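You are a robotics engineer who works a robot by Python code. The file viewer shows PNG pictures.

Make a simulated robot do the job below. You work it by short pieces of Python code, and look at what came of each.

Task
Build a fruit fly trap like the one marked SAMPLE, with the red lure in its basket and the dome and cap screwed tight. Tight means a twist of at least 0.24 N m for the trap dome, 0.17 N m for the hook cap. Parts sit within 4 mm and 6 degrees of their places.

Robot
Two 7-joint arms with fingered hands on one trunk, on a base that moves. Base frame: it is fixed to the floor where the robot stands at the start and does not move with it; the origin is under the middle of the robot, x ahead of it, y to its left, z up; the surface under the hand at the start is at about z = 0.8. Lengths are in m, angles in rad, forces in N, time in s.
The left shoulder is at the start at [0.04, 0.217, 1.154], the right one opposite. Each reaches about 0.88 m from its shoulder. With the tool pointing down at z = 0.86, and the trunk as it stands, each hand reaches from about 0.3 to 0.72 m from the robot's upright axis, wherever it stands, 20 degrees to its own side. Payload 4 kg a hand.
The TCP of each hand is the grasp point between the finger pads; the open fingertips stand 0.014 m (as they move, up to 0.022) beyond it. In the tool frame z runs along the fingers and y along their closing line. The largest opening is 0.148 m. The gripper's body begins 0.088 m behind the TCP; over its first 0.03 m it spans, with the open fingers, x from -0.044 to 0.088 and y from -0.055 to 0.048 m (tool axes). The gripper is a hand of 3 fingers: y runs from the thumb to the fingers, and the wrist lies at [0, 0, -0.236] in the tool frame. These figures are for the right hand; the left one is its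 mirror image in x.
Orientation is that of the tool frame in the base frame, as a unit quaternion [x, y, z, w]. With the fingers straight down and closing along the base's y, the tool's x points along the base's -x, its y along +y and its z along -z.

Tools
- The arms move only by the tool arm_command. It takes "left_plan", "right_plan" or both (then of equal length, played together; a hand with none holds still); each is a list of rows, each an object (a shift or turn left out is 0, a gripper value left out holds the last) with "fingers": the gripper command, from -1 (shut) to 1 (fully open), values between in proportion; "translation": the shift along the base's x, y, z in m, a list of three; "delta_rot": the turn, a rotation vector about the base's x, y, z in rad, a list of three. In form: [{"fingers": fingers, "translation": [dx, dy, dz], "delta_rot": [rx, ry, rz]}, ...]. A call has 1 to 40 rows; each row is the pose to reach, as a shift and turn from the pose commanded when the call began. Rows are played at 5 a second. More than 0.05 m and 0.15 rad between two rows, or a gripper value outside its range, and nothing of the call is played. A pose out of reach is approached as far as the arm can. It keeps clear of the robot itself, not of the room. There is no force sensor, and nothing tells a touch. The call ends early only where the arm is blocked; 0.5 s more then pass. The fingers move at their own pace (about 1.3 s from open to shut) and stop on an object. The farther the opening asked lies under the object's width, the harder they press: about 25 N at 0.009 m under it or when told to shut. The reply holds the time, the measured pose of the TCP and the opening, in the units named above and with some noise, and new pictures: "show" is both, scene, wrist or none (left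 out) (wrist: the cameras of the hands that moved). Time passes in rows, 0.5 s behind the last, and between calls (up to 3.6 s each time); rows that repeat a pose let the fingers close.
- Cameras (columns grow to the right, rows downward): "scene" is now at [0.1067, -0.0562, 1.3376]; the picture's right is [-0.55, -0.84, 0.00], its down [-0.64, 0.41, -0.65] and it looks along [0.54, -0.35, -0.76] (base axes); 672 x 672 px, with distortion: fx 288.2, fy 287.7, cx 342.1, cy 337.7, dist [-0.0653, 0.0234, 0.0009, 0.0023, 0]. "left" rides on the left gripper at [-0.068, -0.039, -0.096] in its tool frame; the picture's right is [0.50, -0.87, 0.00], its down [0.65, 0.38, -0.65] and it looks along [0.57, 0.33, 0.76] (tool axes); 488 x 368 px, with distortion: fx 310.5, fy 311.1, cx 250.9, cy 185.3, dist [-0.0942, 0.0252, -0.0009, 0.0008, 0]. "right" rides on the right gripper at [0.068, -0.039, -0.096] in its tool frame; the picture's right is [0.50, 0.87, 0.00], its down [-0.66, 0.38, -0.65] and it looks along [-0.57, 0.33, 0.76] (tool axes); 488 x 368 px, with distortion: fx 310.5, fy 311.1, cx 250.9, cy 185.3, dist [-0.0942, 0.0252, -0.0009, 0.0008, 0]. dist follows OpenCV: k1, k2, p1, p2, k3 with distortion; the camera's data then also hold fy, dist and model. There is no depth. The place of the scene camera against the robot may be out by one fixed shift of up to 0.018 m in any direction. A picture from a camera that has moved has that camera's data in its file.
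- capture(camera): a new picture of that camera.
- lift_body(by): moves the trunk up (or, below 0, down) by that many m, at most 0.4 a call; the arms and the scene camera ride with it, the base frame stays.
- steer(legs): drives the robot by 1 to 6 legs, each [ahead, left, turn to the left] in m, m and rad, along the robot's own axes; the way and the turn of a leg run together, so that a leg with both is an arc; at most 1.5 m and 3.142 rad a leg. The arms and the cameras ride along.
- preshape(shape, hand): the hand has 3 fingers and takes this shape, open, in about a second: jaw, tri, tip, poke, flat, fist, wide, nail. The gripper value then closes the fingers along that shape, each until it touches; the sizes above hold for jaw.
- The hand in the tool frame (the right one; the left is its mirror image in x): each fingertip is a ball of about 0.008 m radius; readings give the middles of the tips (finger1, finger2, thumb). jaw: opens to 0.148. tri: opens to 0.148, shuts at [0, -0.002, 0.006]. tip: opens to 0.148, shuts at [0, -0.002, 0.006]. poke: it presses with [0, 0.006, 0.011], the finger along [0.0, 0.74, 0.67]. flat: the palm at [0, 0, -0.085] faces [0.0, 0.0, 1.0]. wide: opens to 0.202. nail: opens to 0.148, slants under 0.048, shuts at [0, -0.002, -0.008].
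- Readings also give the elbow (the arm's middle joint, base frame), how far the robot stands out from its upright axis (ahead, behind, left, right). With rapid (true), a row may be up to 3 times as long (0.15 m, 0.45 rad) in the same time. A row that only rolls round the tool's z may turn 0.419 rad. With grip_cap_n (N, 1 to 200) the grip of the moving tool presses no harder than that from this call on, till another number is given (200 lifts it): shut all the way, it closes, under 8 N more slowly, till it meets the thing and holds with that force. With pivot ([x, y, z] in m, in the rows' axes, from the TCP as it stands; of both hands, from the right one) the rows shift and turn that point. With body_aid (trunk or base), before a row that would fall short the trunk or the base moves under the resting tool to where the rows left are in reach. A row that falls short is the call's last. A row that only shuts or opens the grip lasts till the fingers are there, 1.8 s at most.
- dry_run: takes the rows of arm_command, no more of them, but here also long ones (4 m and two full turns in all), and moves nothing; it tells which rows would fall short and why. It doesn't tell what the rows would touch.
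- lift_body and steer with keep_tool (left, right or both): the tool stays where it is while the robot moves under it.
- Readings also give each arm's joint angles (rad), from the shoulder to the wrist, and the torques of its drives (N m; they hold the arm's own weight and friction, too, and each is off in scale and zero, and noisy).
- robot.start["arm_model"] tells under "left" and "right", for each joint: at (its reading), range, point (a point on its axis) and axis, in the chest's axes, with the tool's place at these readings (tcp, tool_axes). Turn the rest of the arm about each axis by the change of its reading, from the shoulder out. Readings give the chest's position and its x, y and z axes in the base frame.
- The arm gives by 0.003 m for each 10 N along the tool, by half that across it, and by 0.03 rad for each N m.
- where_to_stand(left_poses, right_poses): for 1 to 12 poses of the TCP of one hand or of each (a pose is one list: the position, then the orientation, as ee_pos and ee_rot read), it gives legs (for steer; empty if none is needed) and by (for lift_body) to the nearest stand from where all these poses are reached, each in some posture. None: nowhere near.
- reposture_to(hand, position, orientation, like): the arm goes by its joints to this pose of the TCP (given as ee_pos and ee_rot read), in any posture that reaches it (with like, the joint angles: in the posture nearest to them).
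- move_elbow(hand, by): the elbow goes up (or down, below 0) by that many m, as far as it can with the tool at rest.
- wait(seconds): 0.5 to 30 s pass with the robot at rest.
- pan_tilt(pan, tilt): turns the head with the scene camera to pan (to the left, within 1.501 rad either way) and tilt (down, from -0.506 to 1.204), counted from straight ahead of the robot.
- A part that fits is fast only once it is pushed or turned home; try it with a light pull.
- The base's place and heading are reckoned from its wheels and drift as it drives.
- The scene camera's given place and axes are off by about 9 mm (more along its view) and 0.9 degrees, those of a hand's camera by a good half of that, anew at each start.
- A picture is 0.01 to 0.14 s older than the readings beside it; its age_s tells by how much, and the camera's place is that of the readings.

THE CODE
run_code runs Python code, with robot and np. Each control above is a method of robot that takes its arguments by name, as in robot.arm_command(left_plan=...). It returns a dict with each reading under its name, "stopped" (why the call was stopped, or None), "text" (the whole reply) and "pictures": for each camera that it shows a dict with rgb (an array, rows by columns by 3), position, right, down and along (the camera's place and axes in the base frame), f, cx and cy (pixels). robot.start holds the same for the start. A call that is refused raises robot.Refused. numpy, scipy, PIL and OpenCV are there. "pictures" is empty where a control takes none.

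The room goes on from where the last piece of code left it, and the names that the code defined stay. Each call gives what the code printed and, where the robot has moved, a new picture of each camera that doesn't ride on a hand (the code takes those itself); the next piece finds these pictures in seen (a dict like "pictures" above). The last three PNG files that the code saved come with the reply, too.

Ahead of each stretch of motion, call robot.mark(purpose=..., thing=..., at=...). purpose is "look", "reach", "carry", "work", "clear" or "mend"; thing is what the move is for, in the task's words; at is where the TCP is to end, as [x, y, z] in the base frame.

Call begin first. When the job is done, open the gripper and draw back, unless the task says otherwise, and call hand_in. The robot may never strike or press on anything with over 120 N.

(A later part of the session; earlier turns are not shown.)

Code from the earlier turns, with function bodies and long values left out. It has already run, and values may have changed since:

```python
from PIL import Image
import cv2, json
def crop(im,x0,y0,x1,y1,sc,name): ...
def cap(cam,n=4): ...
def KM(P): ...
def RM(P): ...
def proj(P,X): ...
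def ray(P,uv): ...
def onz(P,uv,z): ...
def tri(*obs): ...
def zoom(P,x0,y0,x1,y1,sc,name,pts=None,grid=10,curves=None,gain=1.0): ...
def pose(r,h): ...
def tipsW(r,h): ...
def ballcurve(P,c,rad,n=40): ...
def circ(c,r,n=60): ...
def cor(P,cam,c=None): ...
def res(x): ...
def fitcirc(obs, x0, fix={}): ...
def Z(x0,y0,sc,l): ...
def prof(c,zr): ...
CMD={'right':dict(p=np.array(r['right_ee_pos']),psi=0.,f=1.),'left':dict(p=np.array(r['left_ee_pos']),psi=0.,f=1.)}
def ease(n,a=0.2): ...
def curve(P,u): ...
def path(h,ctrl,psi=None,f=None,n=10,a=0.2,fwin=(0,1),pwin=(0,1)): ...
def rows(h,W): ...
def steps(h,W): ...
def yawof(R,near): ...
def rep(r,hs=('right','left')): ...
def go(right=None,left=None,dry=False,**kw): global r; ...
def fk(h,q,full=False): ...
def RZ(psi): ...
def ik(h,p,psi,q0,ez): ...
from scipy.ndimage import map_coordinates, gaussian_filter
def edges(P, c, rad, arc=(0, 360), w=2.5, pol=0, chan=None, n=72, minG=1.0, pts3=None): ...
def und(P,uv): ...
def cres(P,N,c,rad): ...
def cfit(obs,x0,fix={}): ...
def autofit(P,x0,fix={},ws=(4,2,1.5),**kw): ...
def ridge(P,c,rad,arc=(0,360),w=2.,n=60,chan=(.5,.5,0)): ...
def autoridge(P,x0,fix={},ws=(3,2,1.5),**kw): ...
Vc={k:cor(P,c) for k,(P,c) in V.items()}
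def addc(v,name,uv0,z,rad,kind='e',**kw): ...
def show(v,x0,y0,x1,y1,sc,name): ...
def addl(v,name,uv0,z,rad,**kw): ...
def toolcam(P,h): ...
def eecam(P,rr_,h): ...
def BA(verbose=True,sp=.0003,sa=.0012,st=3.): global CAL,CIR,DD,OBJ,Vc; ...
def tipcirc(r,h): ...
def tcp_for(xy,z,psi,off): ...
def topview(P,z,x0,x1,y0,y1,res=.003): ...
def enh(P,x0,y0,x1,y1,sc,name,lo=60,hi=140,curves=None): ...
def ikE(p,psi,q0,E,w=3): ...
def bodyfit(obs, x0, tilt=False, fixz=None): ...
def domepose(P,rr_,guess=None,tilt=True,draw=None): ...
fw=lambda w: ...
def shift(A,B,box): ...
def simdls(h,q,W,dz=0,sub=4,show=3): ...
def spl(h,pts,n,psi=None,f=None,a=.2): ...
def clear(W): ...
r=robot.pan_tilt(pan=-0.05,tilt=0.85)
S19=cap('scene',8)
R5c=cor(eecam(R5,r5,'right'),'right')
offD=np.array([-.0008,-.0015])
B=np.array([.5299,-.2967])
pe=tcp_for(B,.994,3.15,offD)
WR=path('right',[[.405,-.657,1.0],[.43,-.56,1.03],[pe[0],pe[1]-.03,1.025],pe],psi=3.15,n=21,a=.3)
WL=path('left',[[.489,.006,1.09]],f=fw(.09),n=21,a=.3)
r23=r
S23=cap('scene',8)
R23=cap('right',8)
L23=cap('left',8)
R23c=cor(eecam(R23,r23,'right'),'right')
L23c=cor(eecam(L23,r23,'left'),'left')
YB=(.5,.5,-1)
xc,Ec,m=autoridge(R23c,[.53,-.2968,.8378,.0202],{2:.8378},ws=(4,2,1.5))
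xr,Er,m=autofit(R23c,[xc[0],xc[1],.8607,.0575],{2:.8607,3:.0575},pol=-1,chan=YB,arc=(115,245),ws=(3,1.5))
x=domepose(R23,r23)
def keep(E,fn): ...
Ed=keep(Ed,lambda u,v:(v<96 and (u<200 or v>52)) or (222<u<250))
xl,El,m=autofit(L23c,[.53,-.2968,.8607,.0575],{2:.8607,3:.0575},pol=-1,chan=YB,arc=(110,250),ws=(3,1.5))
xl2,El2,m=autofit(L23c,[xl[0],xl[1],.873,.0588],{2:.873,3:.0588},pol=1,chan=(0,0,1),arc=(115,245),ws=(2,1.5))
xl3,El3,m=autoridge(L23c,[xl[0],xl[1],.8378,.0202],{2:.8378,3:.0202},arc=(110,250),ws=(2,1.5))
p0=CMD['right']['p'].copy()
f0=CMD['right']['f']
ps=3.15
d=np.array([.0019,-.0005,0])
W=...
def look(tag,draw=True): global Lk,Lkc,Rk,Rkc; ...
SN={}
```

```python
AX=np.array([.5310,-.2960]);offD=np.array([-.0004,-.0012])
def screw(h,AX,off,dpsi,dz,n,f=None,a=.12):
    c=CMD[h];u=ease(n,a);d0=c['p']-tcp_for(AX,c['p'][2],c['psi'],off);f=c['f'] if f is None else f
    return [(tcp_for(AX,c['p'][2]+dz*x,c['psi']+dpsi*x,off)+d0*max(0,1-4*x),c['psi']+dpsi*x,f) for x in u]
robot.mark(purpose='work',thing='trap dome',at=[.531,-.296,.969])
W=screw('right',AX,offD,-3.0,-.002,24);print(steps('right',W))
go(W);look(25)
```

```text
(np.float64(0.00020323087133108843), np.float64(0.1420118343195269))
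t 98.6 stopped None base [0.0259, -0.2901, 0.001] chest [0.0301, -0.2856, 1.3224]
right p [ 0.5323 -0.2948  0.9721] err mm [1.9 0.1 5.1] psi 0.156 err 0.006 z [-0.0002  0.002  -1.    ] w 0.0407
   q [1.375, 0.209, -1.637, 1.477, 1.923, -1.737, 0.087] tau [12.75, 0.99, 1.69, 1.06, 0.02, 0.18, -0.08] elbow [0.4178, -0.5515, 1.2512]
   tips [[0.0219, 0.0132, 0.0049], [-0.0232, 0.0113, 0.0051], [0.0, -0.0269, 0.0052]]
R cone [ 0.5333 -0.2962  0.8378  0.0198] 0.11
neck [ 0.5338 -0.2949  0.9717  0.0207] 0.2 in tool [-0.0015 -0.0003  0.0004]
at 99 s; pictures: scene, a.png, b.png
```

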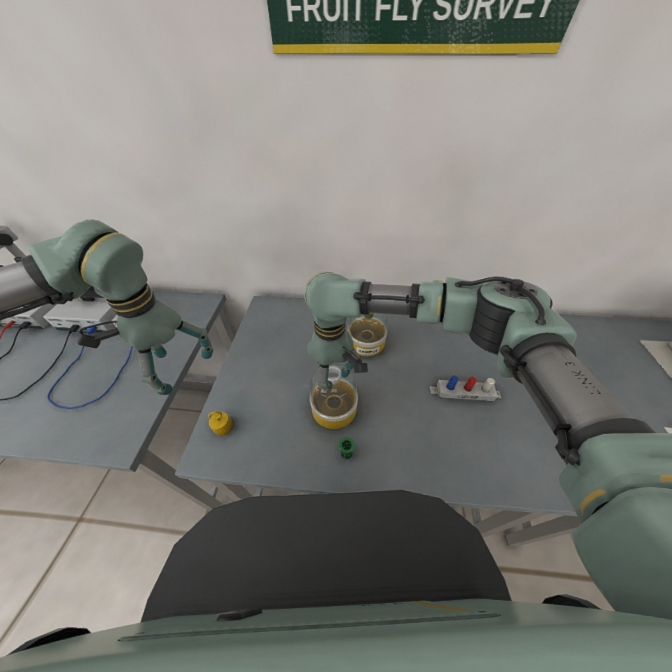

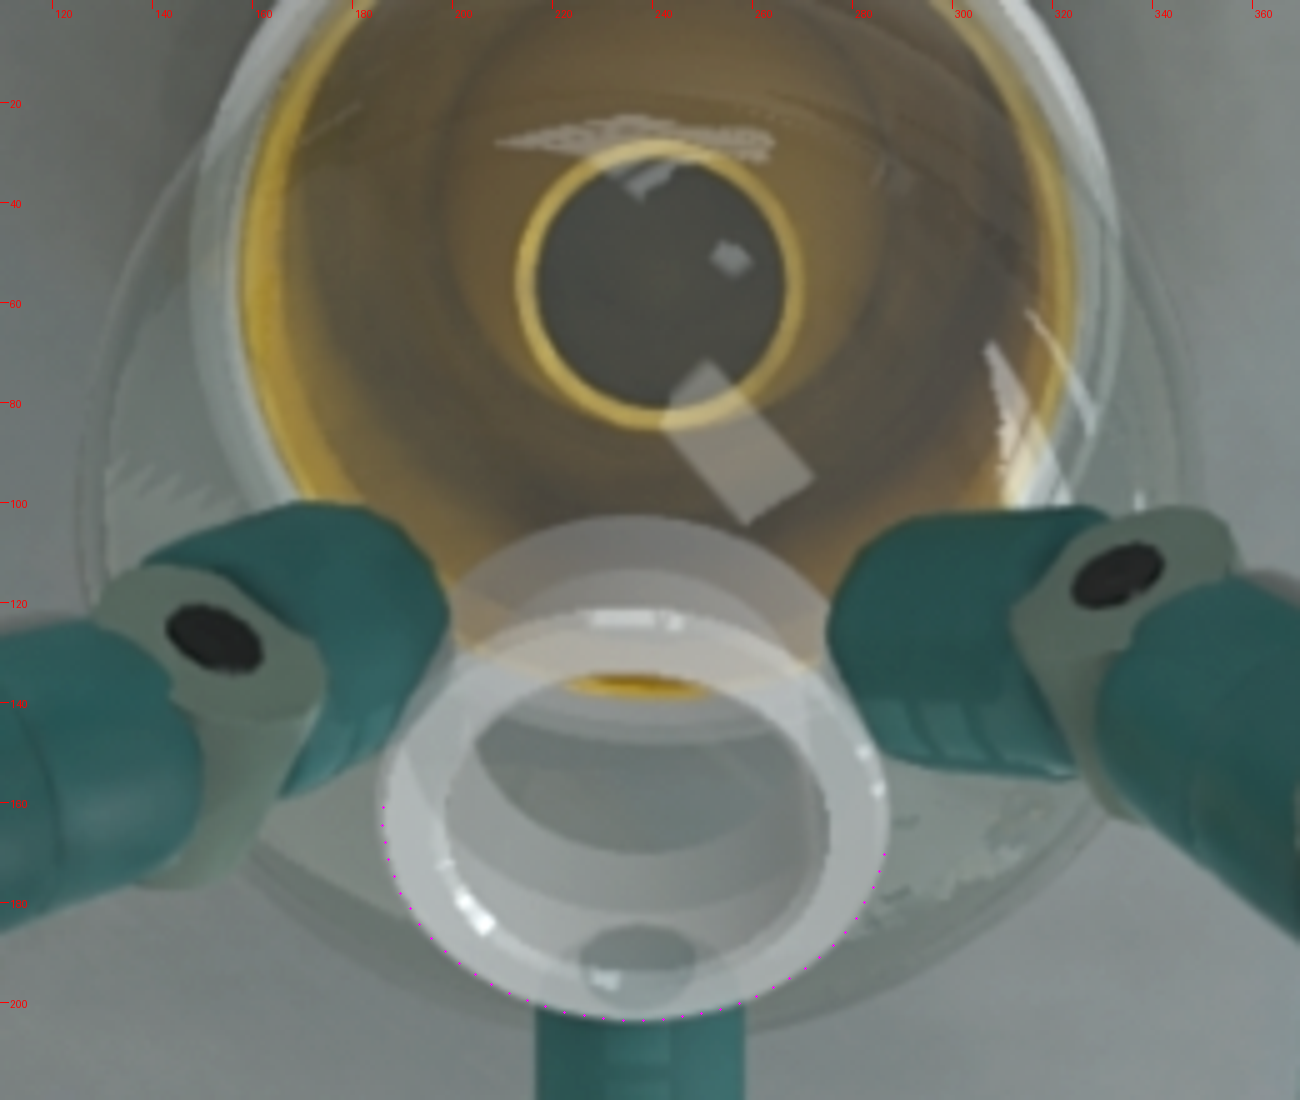

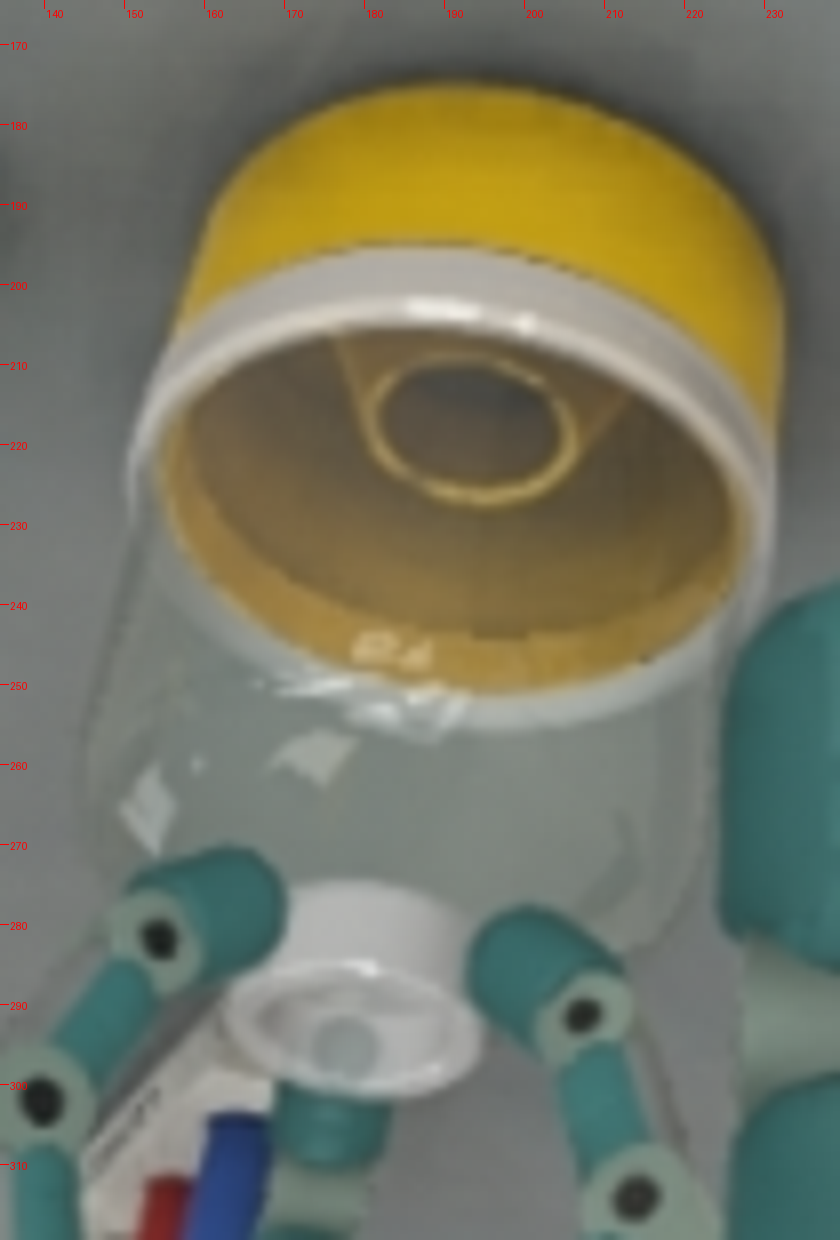

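```python
AX=np.array([.5312,-.2958])
W=screw('right',AX,offD,-1.7,-.002,14);print(steps('right',W))
go(W);look(26)
def ringz(tag):
    rr_,Rk,Lk=SN[tag];L=cor(eecam(Lk,r23,'left'),'left')
    xb,E,m=autoridge(L,[.5318,-.2945,.8378,.0202],{2:.8378,3:.0202},arc=(90,270),ws=(2,1.5))
    x,E,m=autofit(L,[xb[0],xb[1],.868,.0585],{0:xb[0],1:xb[1],3:.0585},pol=1,chan=(0,0,1),arc=(-50,50),ws=(2,1.5))
    return xb[:2],round(x[2],4),m
for k in SN:print(k,ringz(k))
```

```text
(np.float64(0.0003027750374214489), np.float64(0.13730769230769246))
t 101.9 stopped None base [0.0259, -0.29, 0.001] chest [0.0288, -0.2848, 1.3225]
right p [ 0.5319 -0.2945  0.9716] err mm [-0.5  0.9  6.6] psi -1.543 err 0.007 z [ 0.0083  0.0114 -0.9999] w 0.0412
   q [1.508, 0.192, -1.854, 1.48, 1.96, -1.494, 1.709] tau [13.84, 1.6, 1.59, -0.18, -0.18, -0.32, 0.05] elbow [0.4264, -0.5443, 1.2905]
   tips [[0.0238, 0.0108, 0.0053], [-0.0201, 0.0125, 0.004], [0.0, -0.0269, 0.0052]]
R cone [ 0.5312 -0.2935  0.8378  0.0199] 0.11
neck [ 0.5316 -0.2944  0.9716  0.0207] 0.1 in tool [ 0.0001 -0.0003 -0.    ]
24 (array([ 0.5311, -0.2933]), np.float64(0.871), 0.19)
25 (array([ 0.531 , -0.2935]), np.float64(0.8681), 0.1)
26 (array([ 0.5315, -0.2914]), np.float64(0.867), 0.1)
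at 102 s; pictures: scene, a.png, b.png
```

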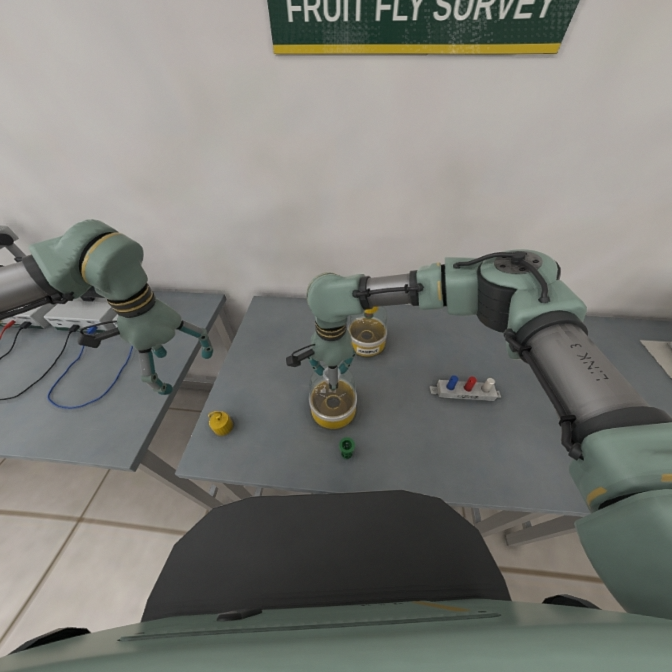

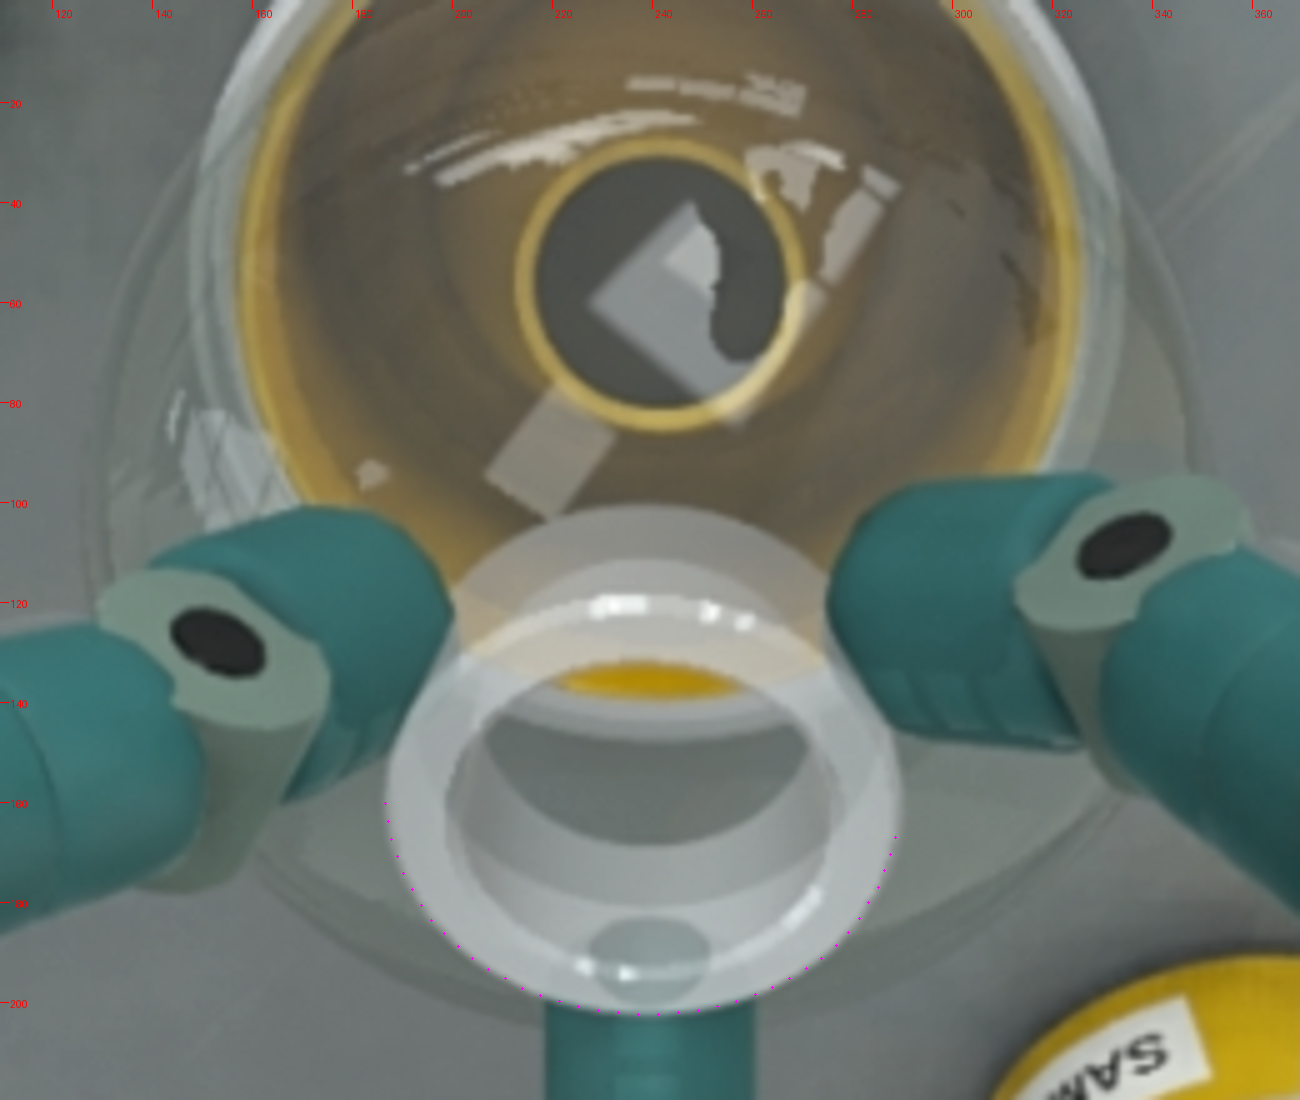

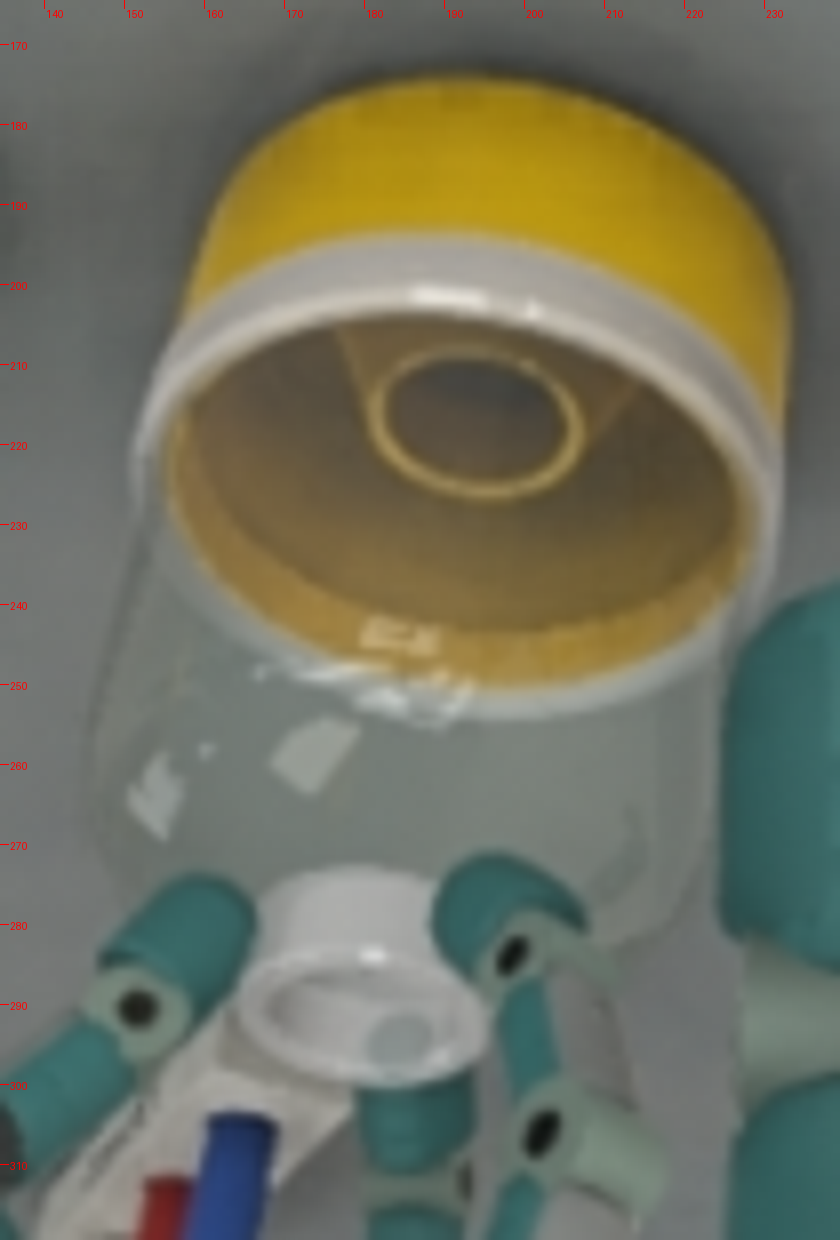

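```python
def unwrap(P,c,rad,z0,z1,a0,a1,na=600,nz=60):
    A,Zz=np.meshgrid(np.radians(np.linspace(a0,a1,na)),np.linspace(z1,z0,nz));W=np.c_[c[0]+rad*np.cos(A.ravel()),c[1]+rad*np.sin(A.ravel()),Zz.ravel()]
    uv=proj(P,W).astype(np.float32);return cv2.remap(P['rgb'].astype(np.float32),uv[:,0].reshape(A.shape),uv[:,1].reshape(A.shape),cv2.INTER_CUBIC)
def hp(U,g=25):
    G=U[...,:2].mean(2);return np.clip(128+g*(G-gaussian_filter(G,(1,40),mode='nearest')),0,255)
def strips(tags,name):
    out=[]
    for k in tags:
        rr_,Rk,Lk=SN[k];L=cor(eecam(Lk,rr_,'left'),'left');c=autoridge(L,[.5318,-.2935,.8378,.0202],{2:.8378,3:.0202},arc=(90,270),ws=(3,2,1.5))[0]
        out.append(np.hstack([hp(unwrap(L,c,.0602,.803,.845,35,170,700,110)),hp(unwrap(L,c,.0545,.83,.86,215,350,700,110))]));out.append(np.zeros((4,1400)))
    Image.fromarray(np.vstack(out).astype(np.uint8)).save(name)
SN[26]=(r,Rk,cap('left',24))
strips([24,25,26],'a.png')
```

```text
at 102 s; pictures: a.png
```

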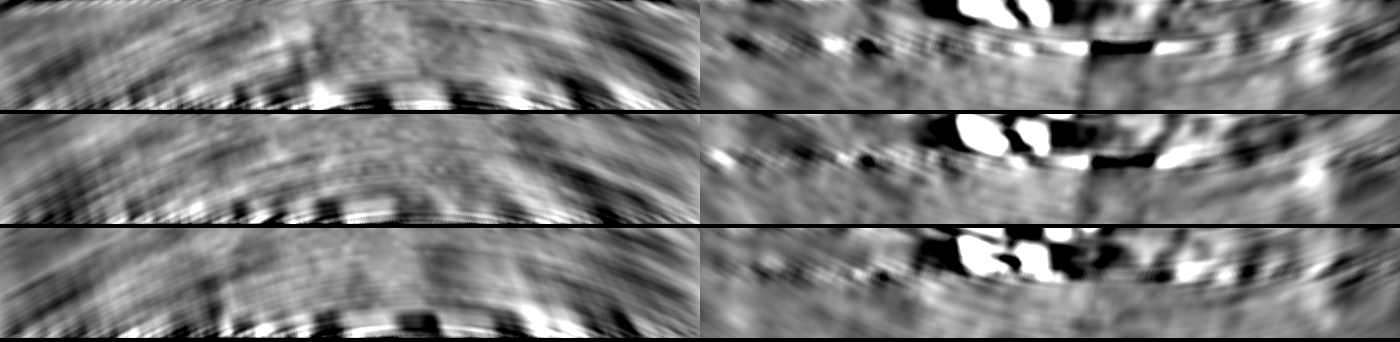

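```python
AX=np.array([.5318,-.2942]);c=CMD['right']
pz=tcp_for(AX,c['p'][2]-.008,c['psi'],offD)
W=path('right',[pz],n=6,a=.3)
go(W,grip_cap_n=18);look(27)
```

```text
t 103.4 stopped None base [0.0259, -0.2901, -0.001] chest [0.0273, -0.2863, 1.3212]
right p [ 0.5331 -0.2945  0.9704] err mm [ 0.1 -0.7 13.4] psi -1.548 err 0.002 z [ 0.0084  0.0086 -0.9999] w 0.0417
   q [1.506, 0.182, -1.854, 1.459, 1.965, -1.497, 1.705] tau [6.14, -0.93, -0.82, 0.24, -0.17, 0.84, -0.08] elbow [0.4254, -0.5432, 1.2935]
   tips [[0.0238, 0.0108, 0.0053], [-0.0202, 0.0112, 0.0034], [0.0, -0.0269, 0.0052]]
R cone [ 0.5319 -0.2939  0.8378  0.0198] 0.1
neck [ 0.5327 -0.2952  0.9705  0.0207] 0.09 in tool [-0.0007 -0.0004 -0.0001]
at 103 s; pictures: scene, a.png, b.png
```

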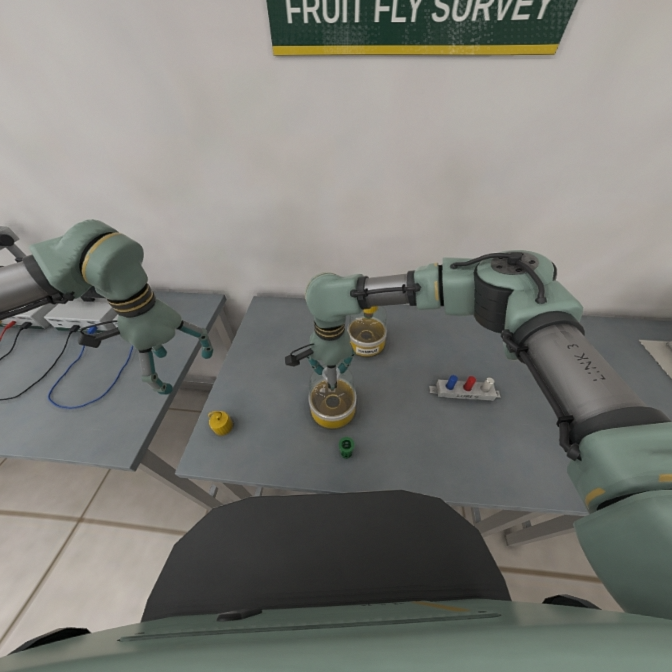

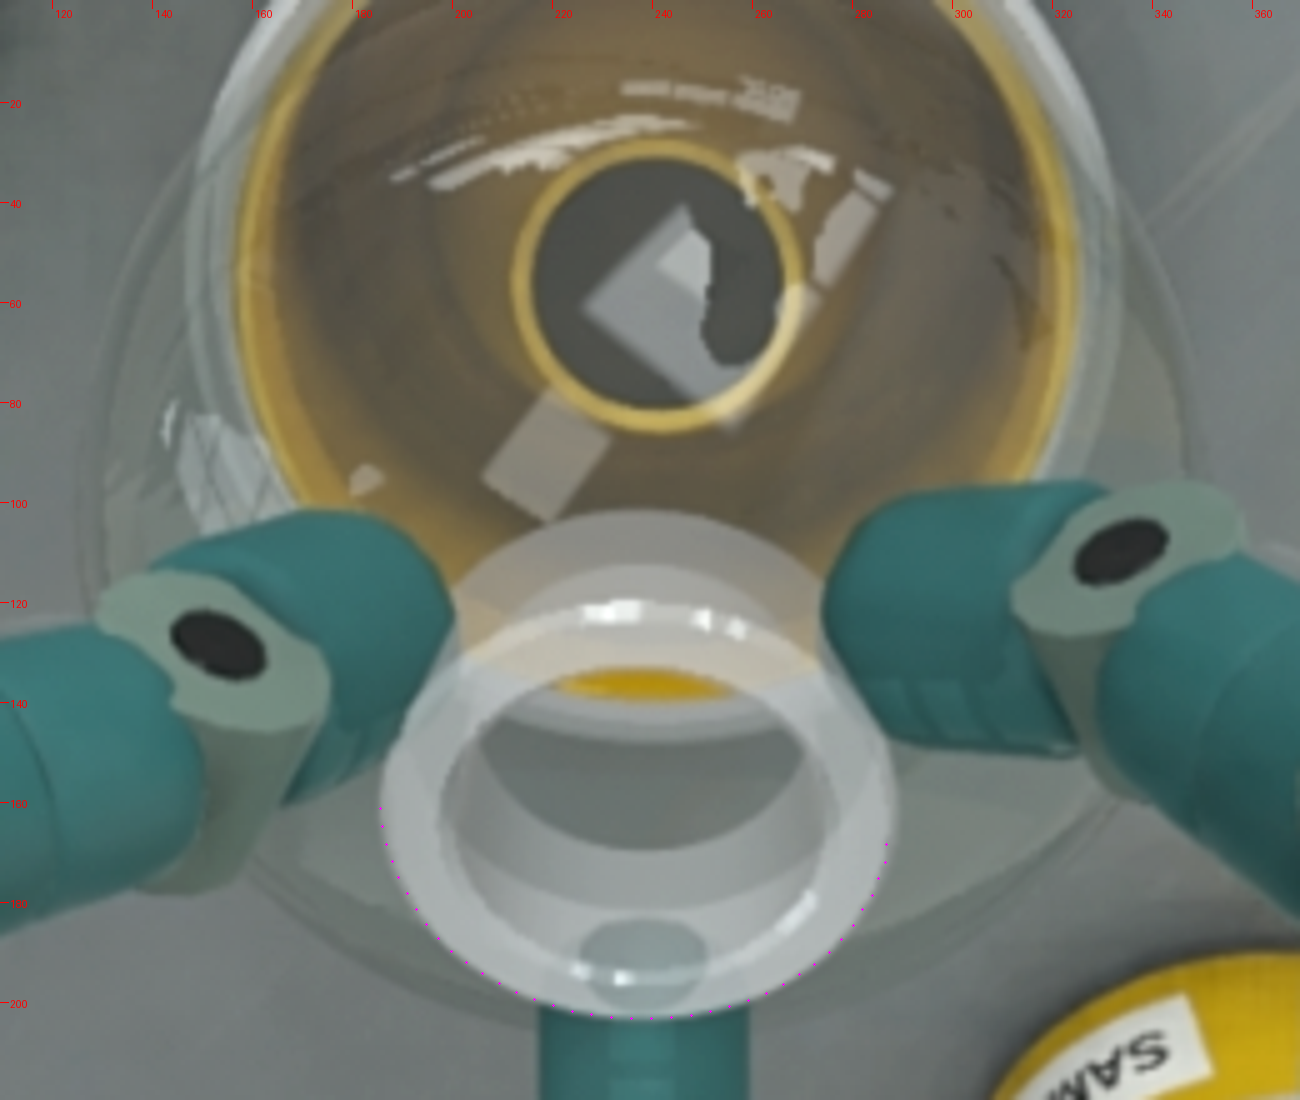

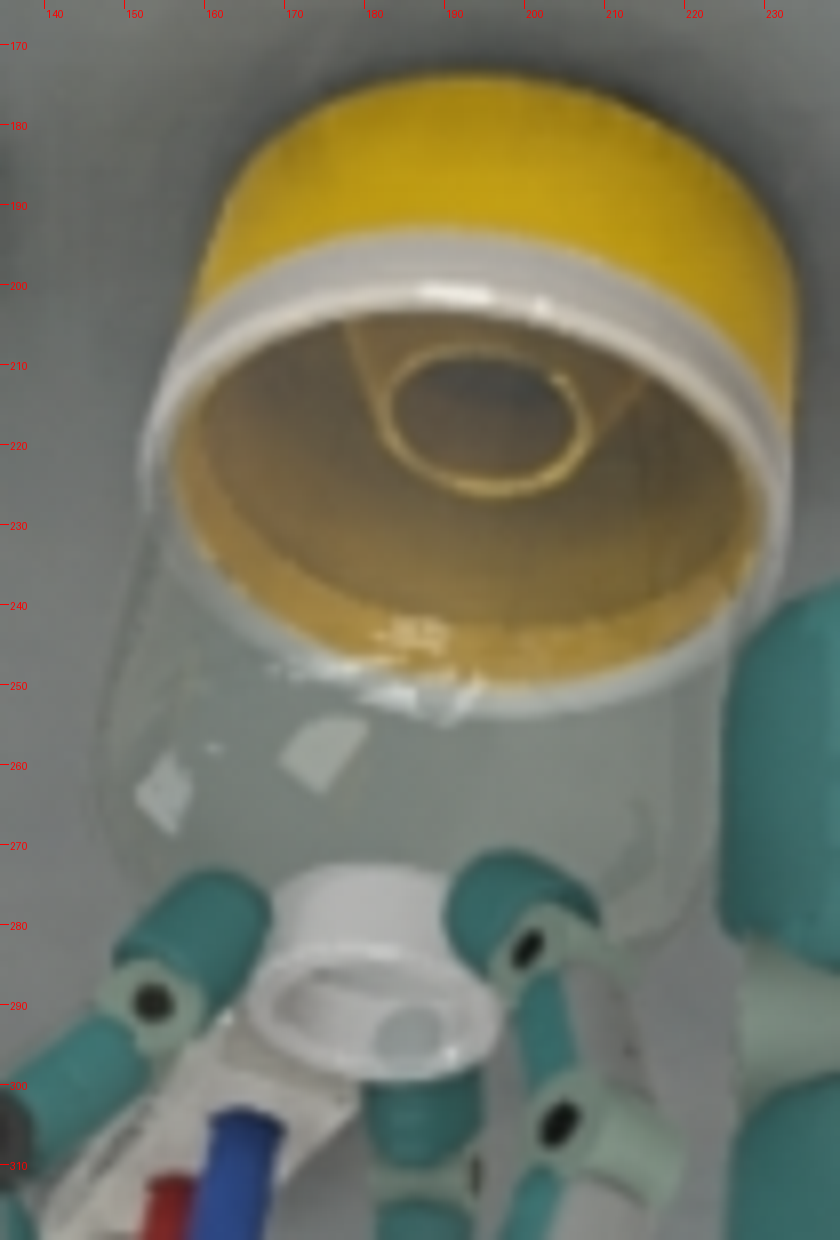

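```python
W=screw('right',AX,offD,-.5,-.0005,5,a=.15);print(steps('right',W))
go(W);look(28);print(ringz(27),ringz(28));strips([26,27,28],'c.png')
```

```text
(np.float64(0.00018598860576636892), np.float64(0.11538461538461542))
t 104.9 stopped None base [0.0259, -0.29, 0.001] chest [0.0274, -0.285, 1.3224]
right p [ 0.5346 -0.2912  0.9701] err mm [ 1.6  3.2 13.6] psi -2.036 err 0.014 z [ 0.0149  0.0139 -0.9998] w 0.0421
   q [1.545, 0.171, -1.916, 1.464, 1.976, -1.422, 2.169] tau [7.61, 2.2, -2.26, 0.16, -0.28, 0.19, 0.29] elbow [0.4289, -0.5396, 1.3009]
   tips [[0.0272, 0.0087, 0.0043], [-0.0177, 0.0139, 0.0029], [0.0005, -0.0258, 0.0055]]
R cone [ 0.5318 -0.2954  0.8378  0.0197] 0.52
neck [ 0.5351 -0.2895  0.9707  0.0207] 0.19 in tool [ 0.0018 -0.0003 -0.0006]
(array([ 0.5325, -0.2898]), np.float64(0.8671), 0.1) (array([ 0.5352, -0.2857]), np.float64(0.867), 0.19)
at 105 s; pictures: scene, a.png, b.png, c.png
```

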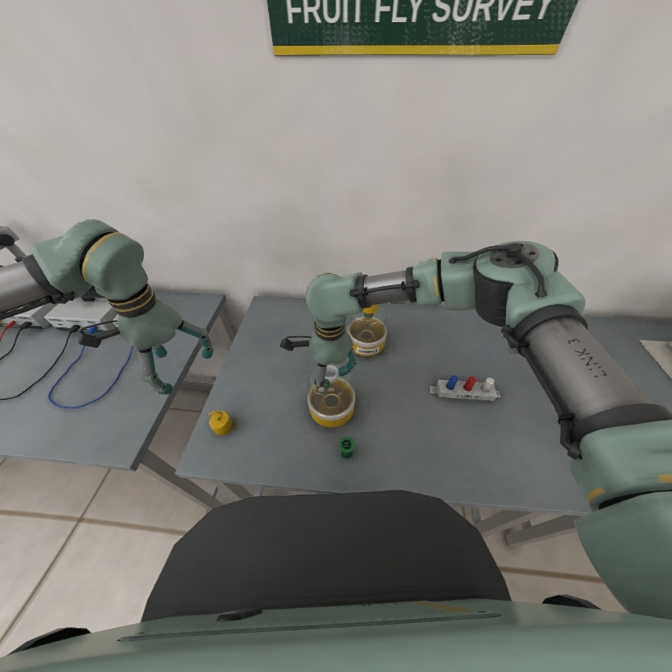

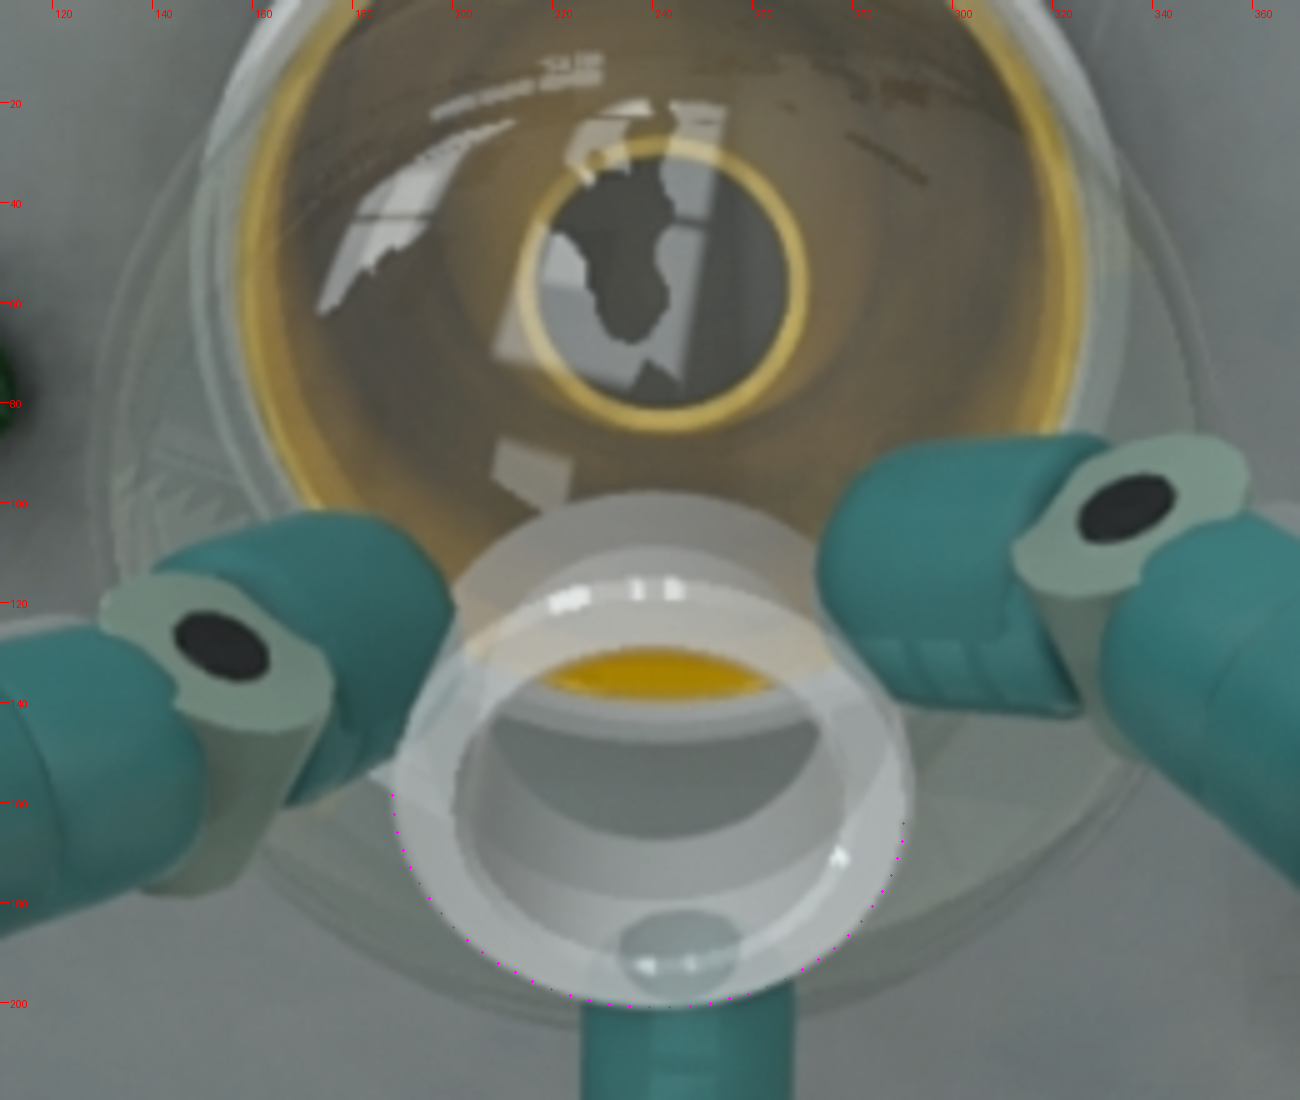

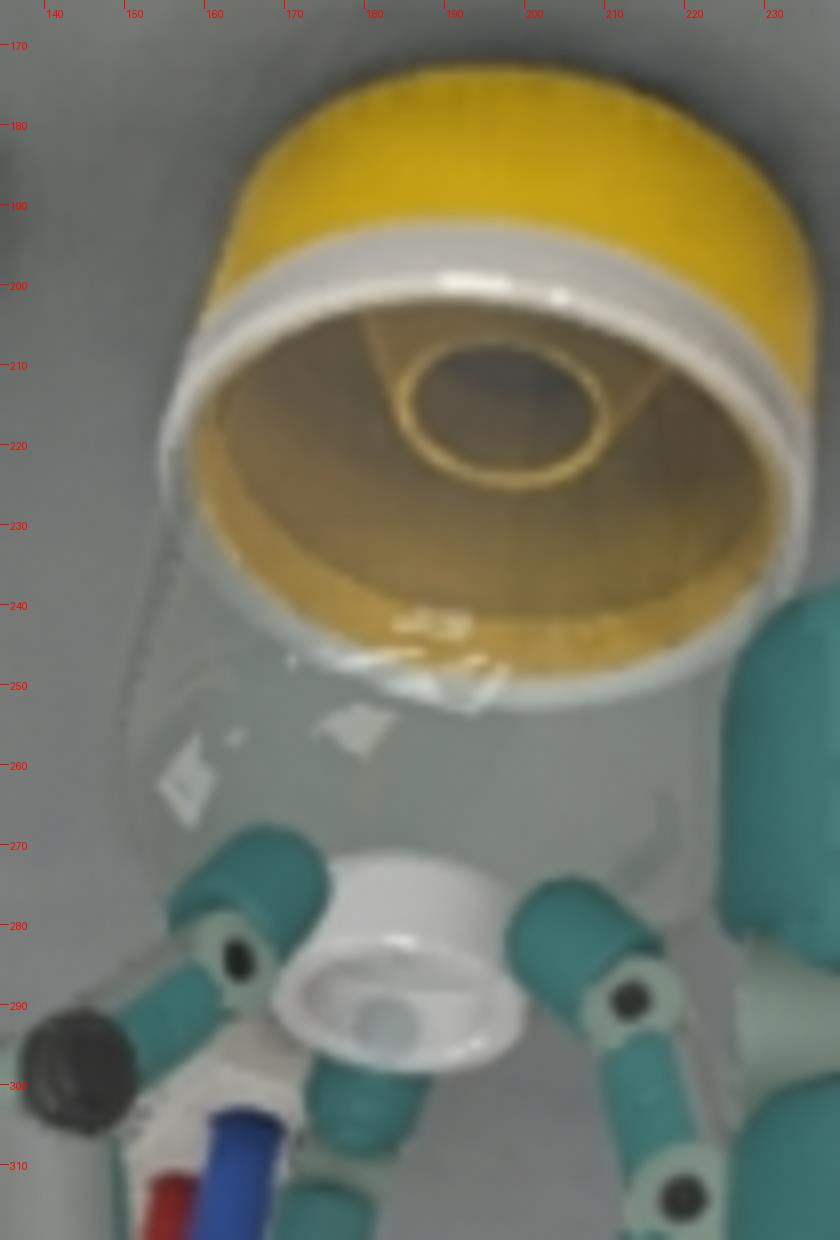

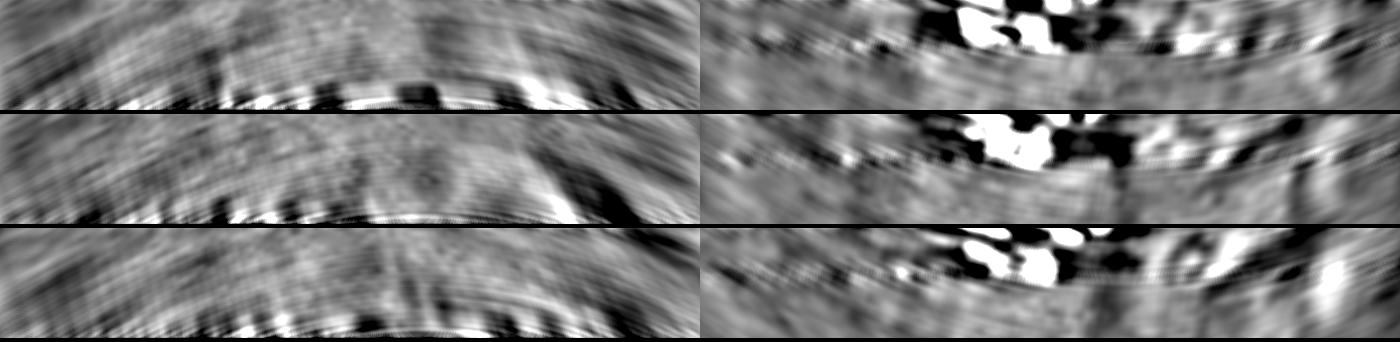

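```python
def trapz(L,c0,arcs=(-50,50)):
    xb,E,m=autoridge(L,[c0[0],c0[1],.8378,.0202],{2:.8378,3:.0202},arc=(100,260),ws=(3,2,1.5))
    x1,E1,m1=autofit(L,[xb[0],xb[1],.867,.0585],{0:xb[0],1:xb[1],3:.0585},pol=1,chan=(0,0,1),arc=arcs,ws=(2,1.5))
    x2,E2,m2=autofit(L,[xb[0],xb[1],.849,.0615],{0:xb[0],1:xb[1],3:.0615},pol=-1,chan=(-.5,-.5,1),arc=arcs,ws=(2,1.5))
    x3,E3,m3=autofit(L,[xb[0],xb[1],.799,.0602],{0:xb[0],1:xb[1],3:.0602},pol=-1,chan=(.5,.5,-1),arc=arcs,ws=(3,1.5))
    return np.round(xb[:2],4),'ring top %.4f ring bottom %.4f foot %.4f  bottom-foot %.4f'%(x1[2],x2[2],x3[2],x2[2]-x3[2]),[E1,E2,E3]
for k in (24,25,26,28):
    rr_,Rk,Lk=SN[k];L=cor(eecam(Lk,rr_,'left'),'left');print(k,trapz(L,(.533,-.291))[:2])
o=trapz(L,(.7693,-.41),(-30,50));print('sample L',o[:2])
o2=trapz(R5c,(.7693,-.41),(-50,20));print('sample R5',o2[:2])
o3=trapz(Vc['R1'],(.7693,-.41),(-50,50));print('sample R1',o3[:2])
Sk=cor(cap('scene',10),'scene');print('scene',trapz(Sk,onz(Sk,(331.5,402),.8378))[:2],trapz(cor(S19,'scene'),onz(cor(S19,'scene'),(366.5,334.5),.8378))[:2])
zoom(L,150,165,330,368,6,'a.png',curves=o[2]+trapz(L,(.533,-.291))[2])
```

```text
24 (array([ 0.5305, -0.2939]), 'ring top 0.8709 ring bottom 0.8514 foot 0.8030  bottom-foot 0.0484')
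25 (array([ 0.531 , -0.2943]), 'ring top 0.8679 ring bottom 0.8494 foot 0.8028  bottom-foot 0.0466')
26 (array([ 0.5313, -0.292 ]), 'ring top 0.8667 ring bottom 0.8485 foot 0.8029  bottom-foot 0.0456')
28 (array([ 0.5333, -0.2888]), 'ring top 0.8665 ring bottom 0.8482 foot 0.8027  bottom-foot 0.0455')
sample L (array([ 0.7679, -0.4086]), 'ring top 0.8662 ring bottom 0.8487 foot 0.8026  bottom-foot 0.0460')
sample R5 (array([ 0.7685, -0.4091]), 'ring top 0.8662 ring bottom 0.8487 foot 0.8029  bottom-foot 0.0459')
sample R1 (array([ 0.7687, -0.4103]), 'ring top 0.8664 ring bottom 0.8489 foot 0.8024  bottom-foot 0.0464')
scene (array([ 0.5343, -0.2897]), 'ring top 0.8681 ring bottom 0.8469 foot 0.8023  bottom-foot 0.0446') (array([ 0.7691, -0.4101]), 'ring top 0.8674 ring bottom 0.8512 foot 0.7992  bottom-foot 0.0520')
at 105 s; pictures: a.png
```

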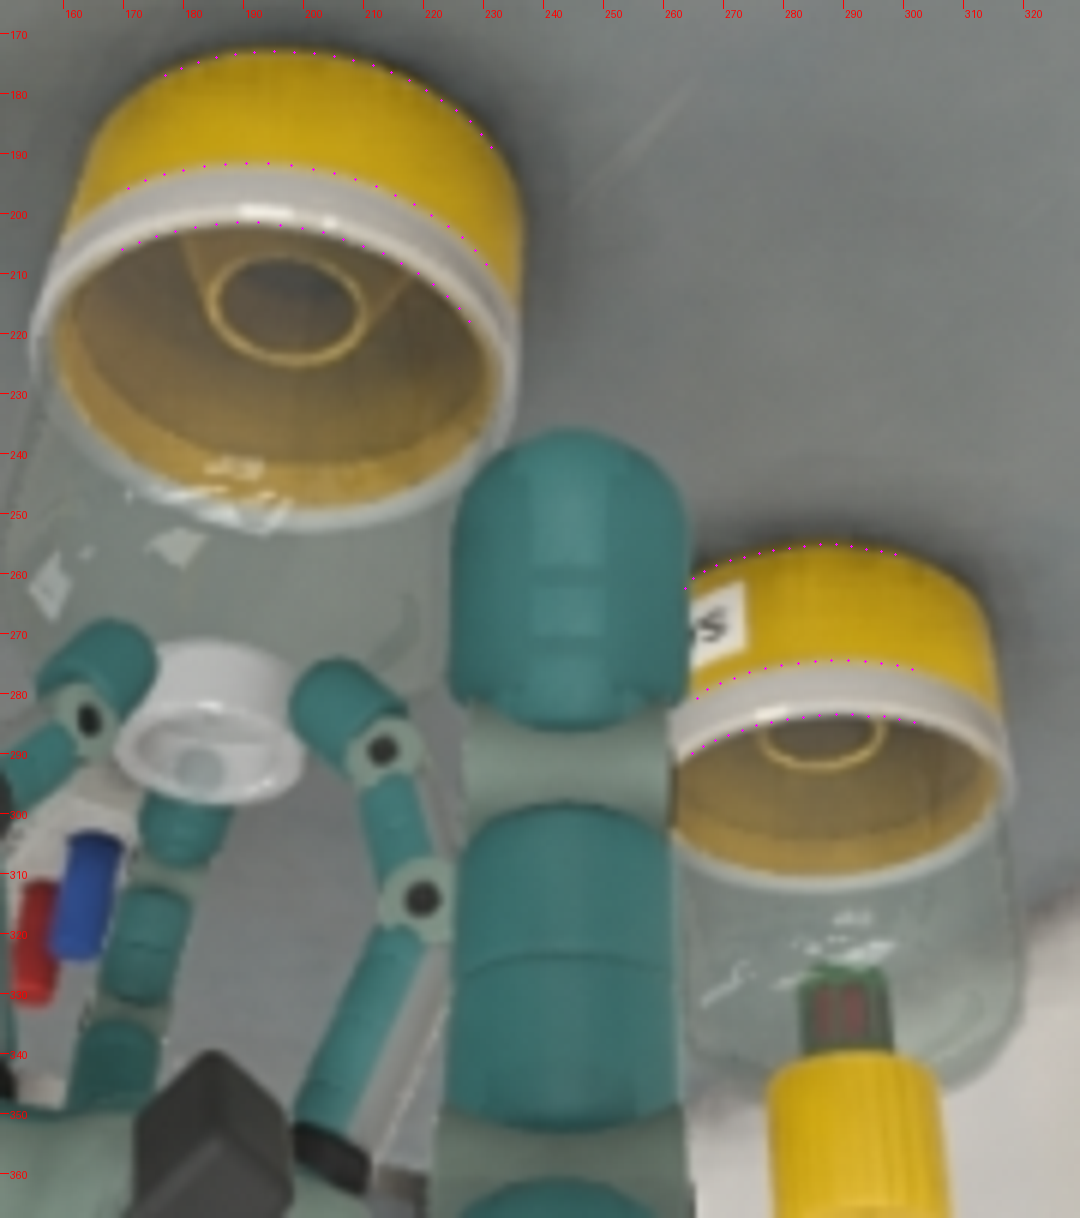

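```python
c=CMD['right'];W=[(c['p'].copy(),c['psi']-a,c['f']) for a in(.08,.16,.2)]
go(W);look(29,False);print(trapz(cor(eecam(Lk,r,'left'),'left'),(.534,-.288))[:2])
```

```text
t 105.8 stopped None base [0.0259, -0.2901, 0.001] chest [0.0276, -0.285, 1.3224]
right p [ 0.5345 -0.2912  0.9699] err mm [ 1.5  3.2 13.4] psi -2.235 err 0.015 z [ 0.0127  0.0151 -0.9998] w 0.0418
   q [1.56, 0.166, -1.944, 1.464, 1.986, -1.393, 2.358] tau [6.89, 1.37, -2.67, 0.61, -0.09, 0.15, 0.22] elbow [0.4304, -0.5374, 1.311]
   tips [[0.0284, 0.0074, 0.0043], [-0.0168, 0.015, 0.0032], [0.0005, -0.0258, 0.0055]]
R cone [ 0.5276 -0.2992  0.8378  0.0203] 0.2
neck [ 0.5356 -0.2892  0.9705  0.0207] 0.2 in tool [ 0.0023 -0.0004 -0.0006]
(array([ 0.5343, -0.2883]), 'ring top 0.8664 ring bottom 0.8482 foot 0.8027  bottom-foot 0.0455')
at 106 s; pictures: scene
```

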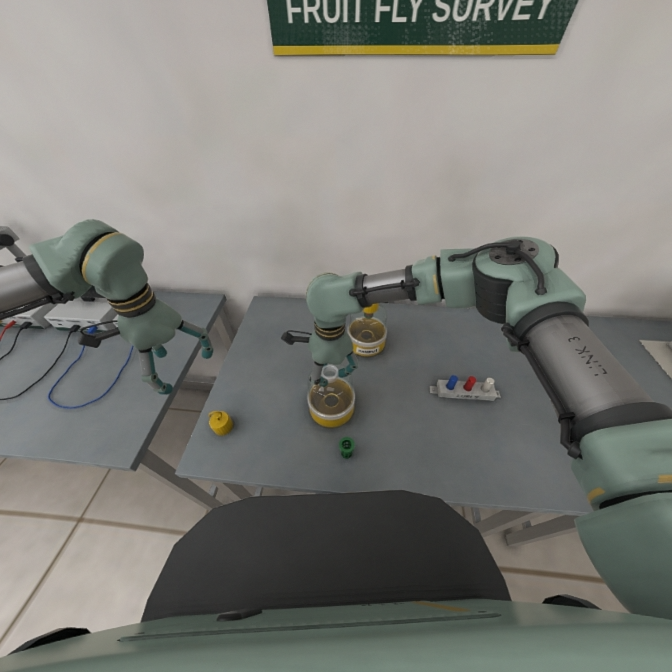

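```python
c=CMD['right'];ps=c['psi'];f0=c['f'];p0=c['p'].copy();pm=np.array([.5342,-.2912,.9705])
robot.mark(purpose='clear',thing='trap dome',at=[.534,-.291,1.0])
W=[(p0+(pm-p0)*a,ps,f0) for a in(.3,.65,.92)]+[(pm,ps,fw(.045)),(pm+[0,0,.001],ps,fw(.058)),(pm+[0,0,.006],ps,fw(.06)),(pm+[0,0,.016],ps+.03,fw(.06)),(pm+[-.002,0,.028],ps+.1,fw(.06))]
go(W);r30=r
R30=cap('right',6);L30=cap('left',8)
R30c=cor(eecam(R30,r30,'right'),'right')
xn,En,m=autofit(R30c,[.5355,-.289,.9705,.0207],{3:.0207,2:.9705},pol=-1,arc=(85,275),ws=(6,3,1.5));print(xn,m)
zoom(R30c,60,0,420,300,3,'a.png',curves=[En],grid=20);zoom(L30,130,160,260,368,5,'b.png')
print(trapz(cor(eecam(L30,r,'left'),'left'),(.534,-.288))[:2])
```

```text
t 108.0 stopped None base [0.0259, -0.2901, 0.001] chest [0.0317, -0.2858, 1.3212]
right p [ 0.532  -0.2918  0.9987] err mm [-0.2 -0.6  0.2] psi -2.147 err 0.003 z [-0.0008 -0.0027 -1.    ] w 0.0602
   q [1.618, 0.166, -1.925, 1.492, 2.065, -1.457, 2.3] tau [18.78, 0.7, 5.7, 0.09, 0.1, 0.07, -0.18] elbow [0.4303, -0.5373, 1.329]
   tips [[0.0333, 0.0181, 0.0056], [-0.0336, 0.0192, 0.0064], [-0.0003, -0.0382, 0.006]]
[ 0.535  -0.2899  0.9705  0.0207] 0.11
(array([ 0.535 , -0.2885]), 'ring top 0.8666 ring bottom 0.8483 foot 0.8028  bottom-foot 0.0455')
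at 108 s; pictures: scene, a.png, b.png
```

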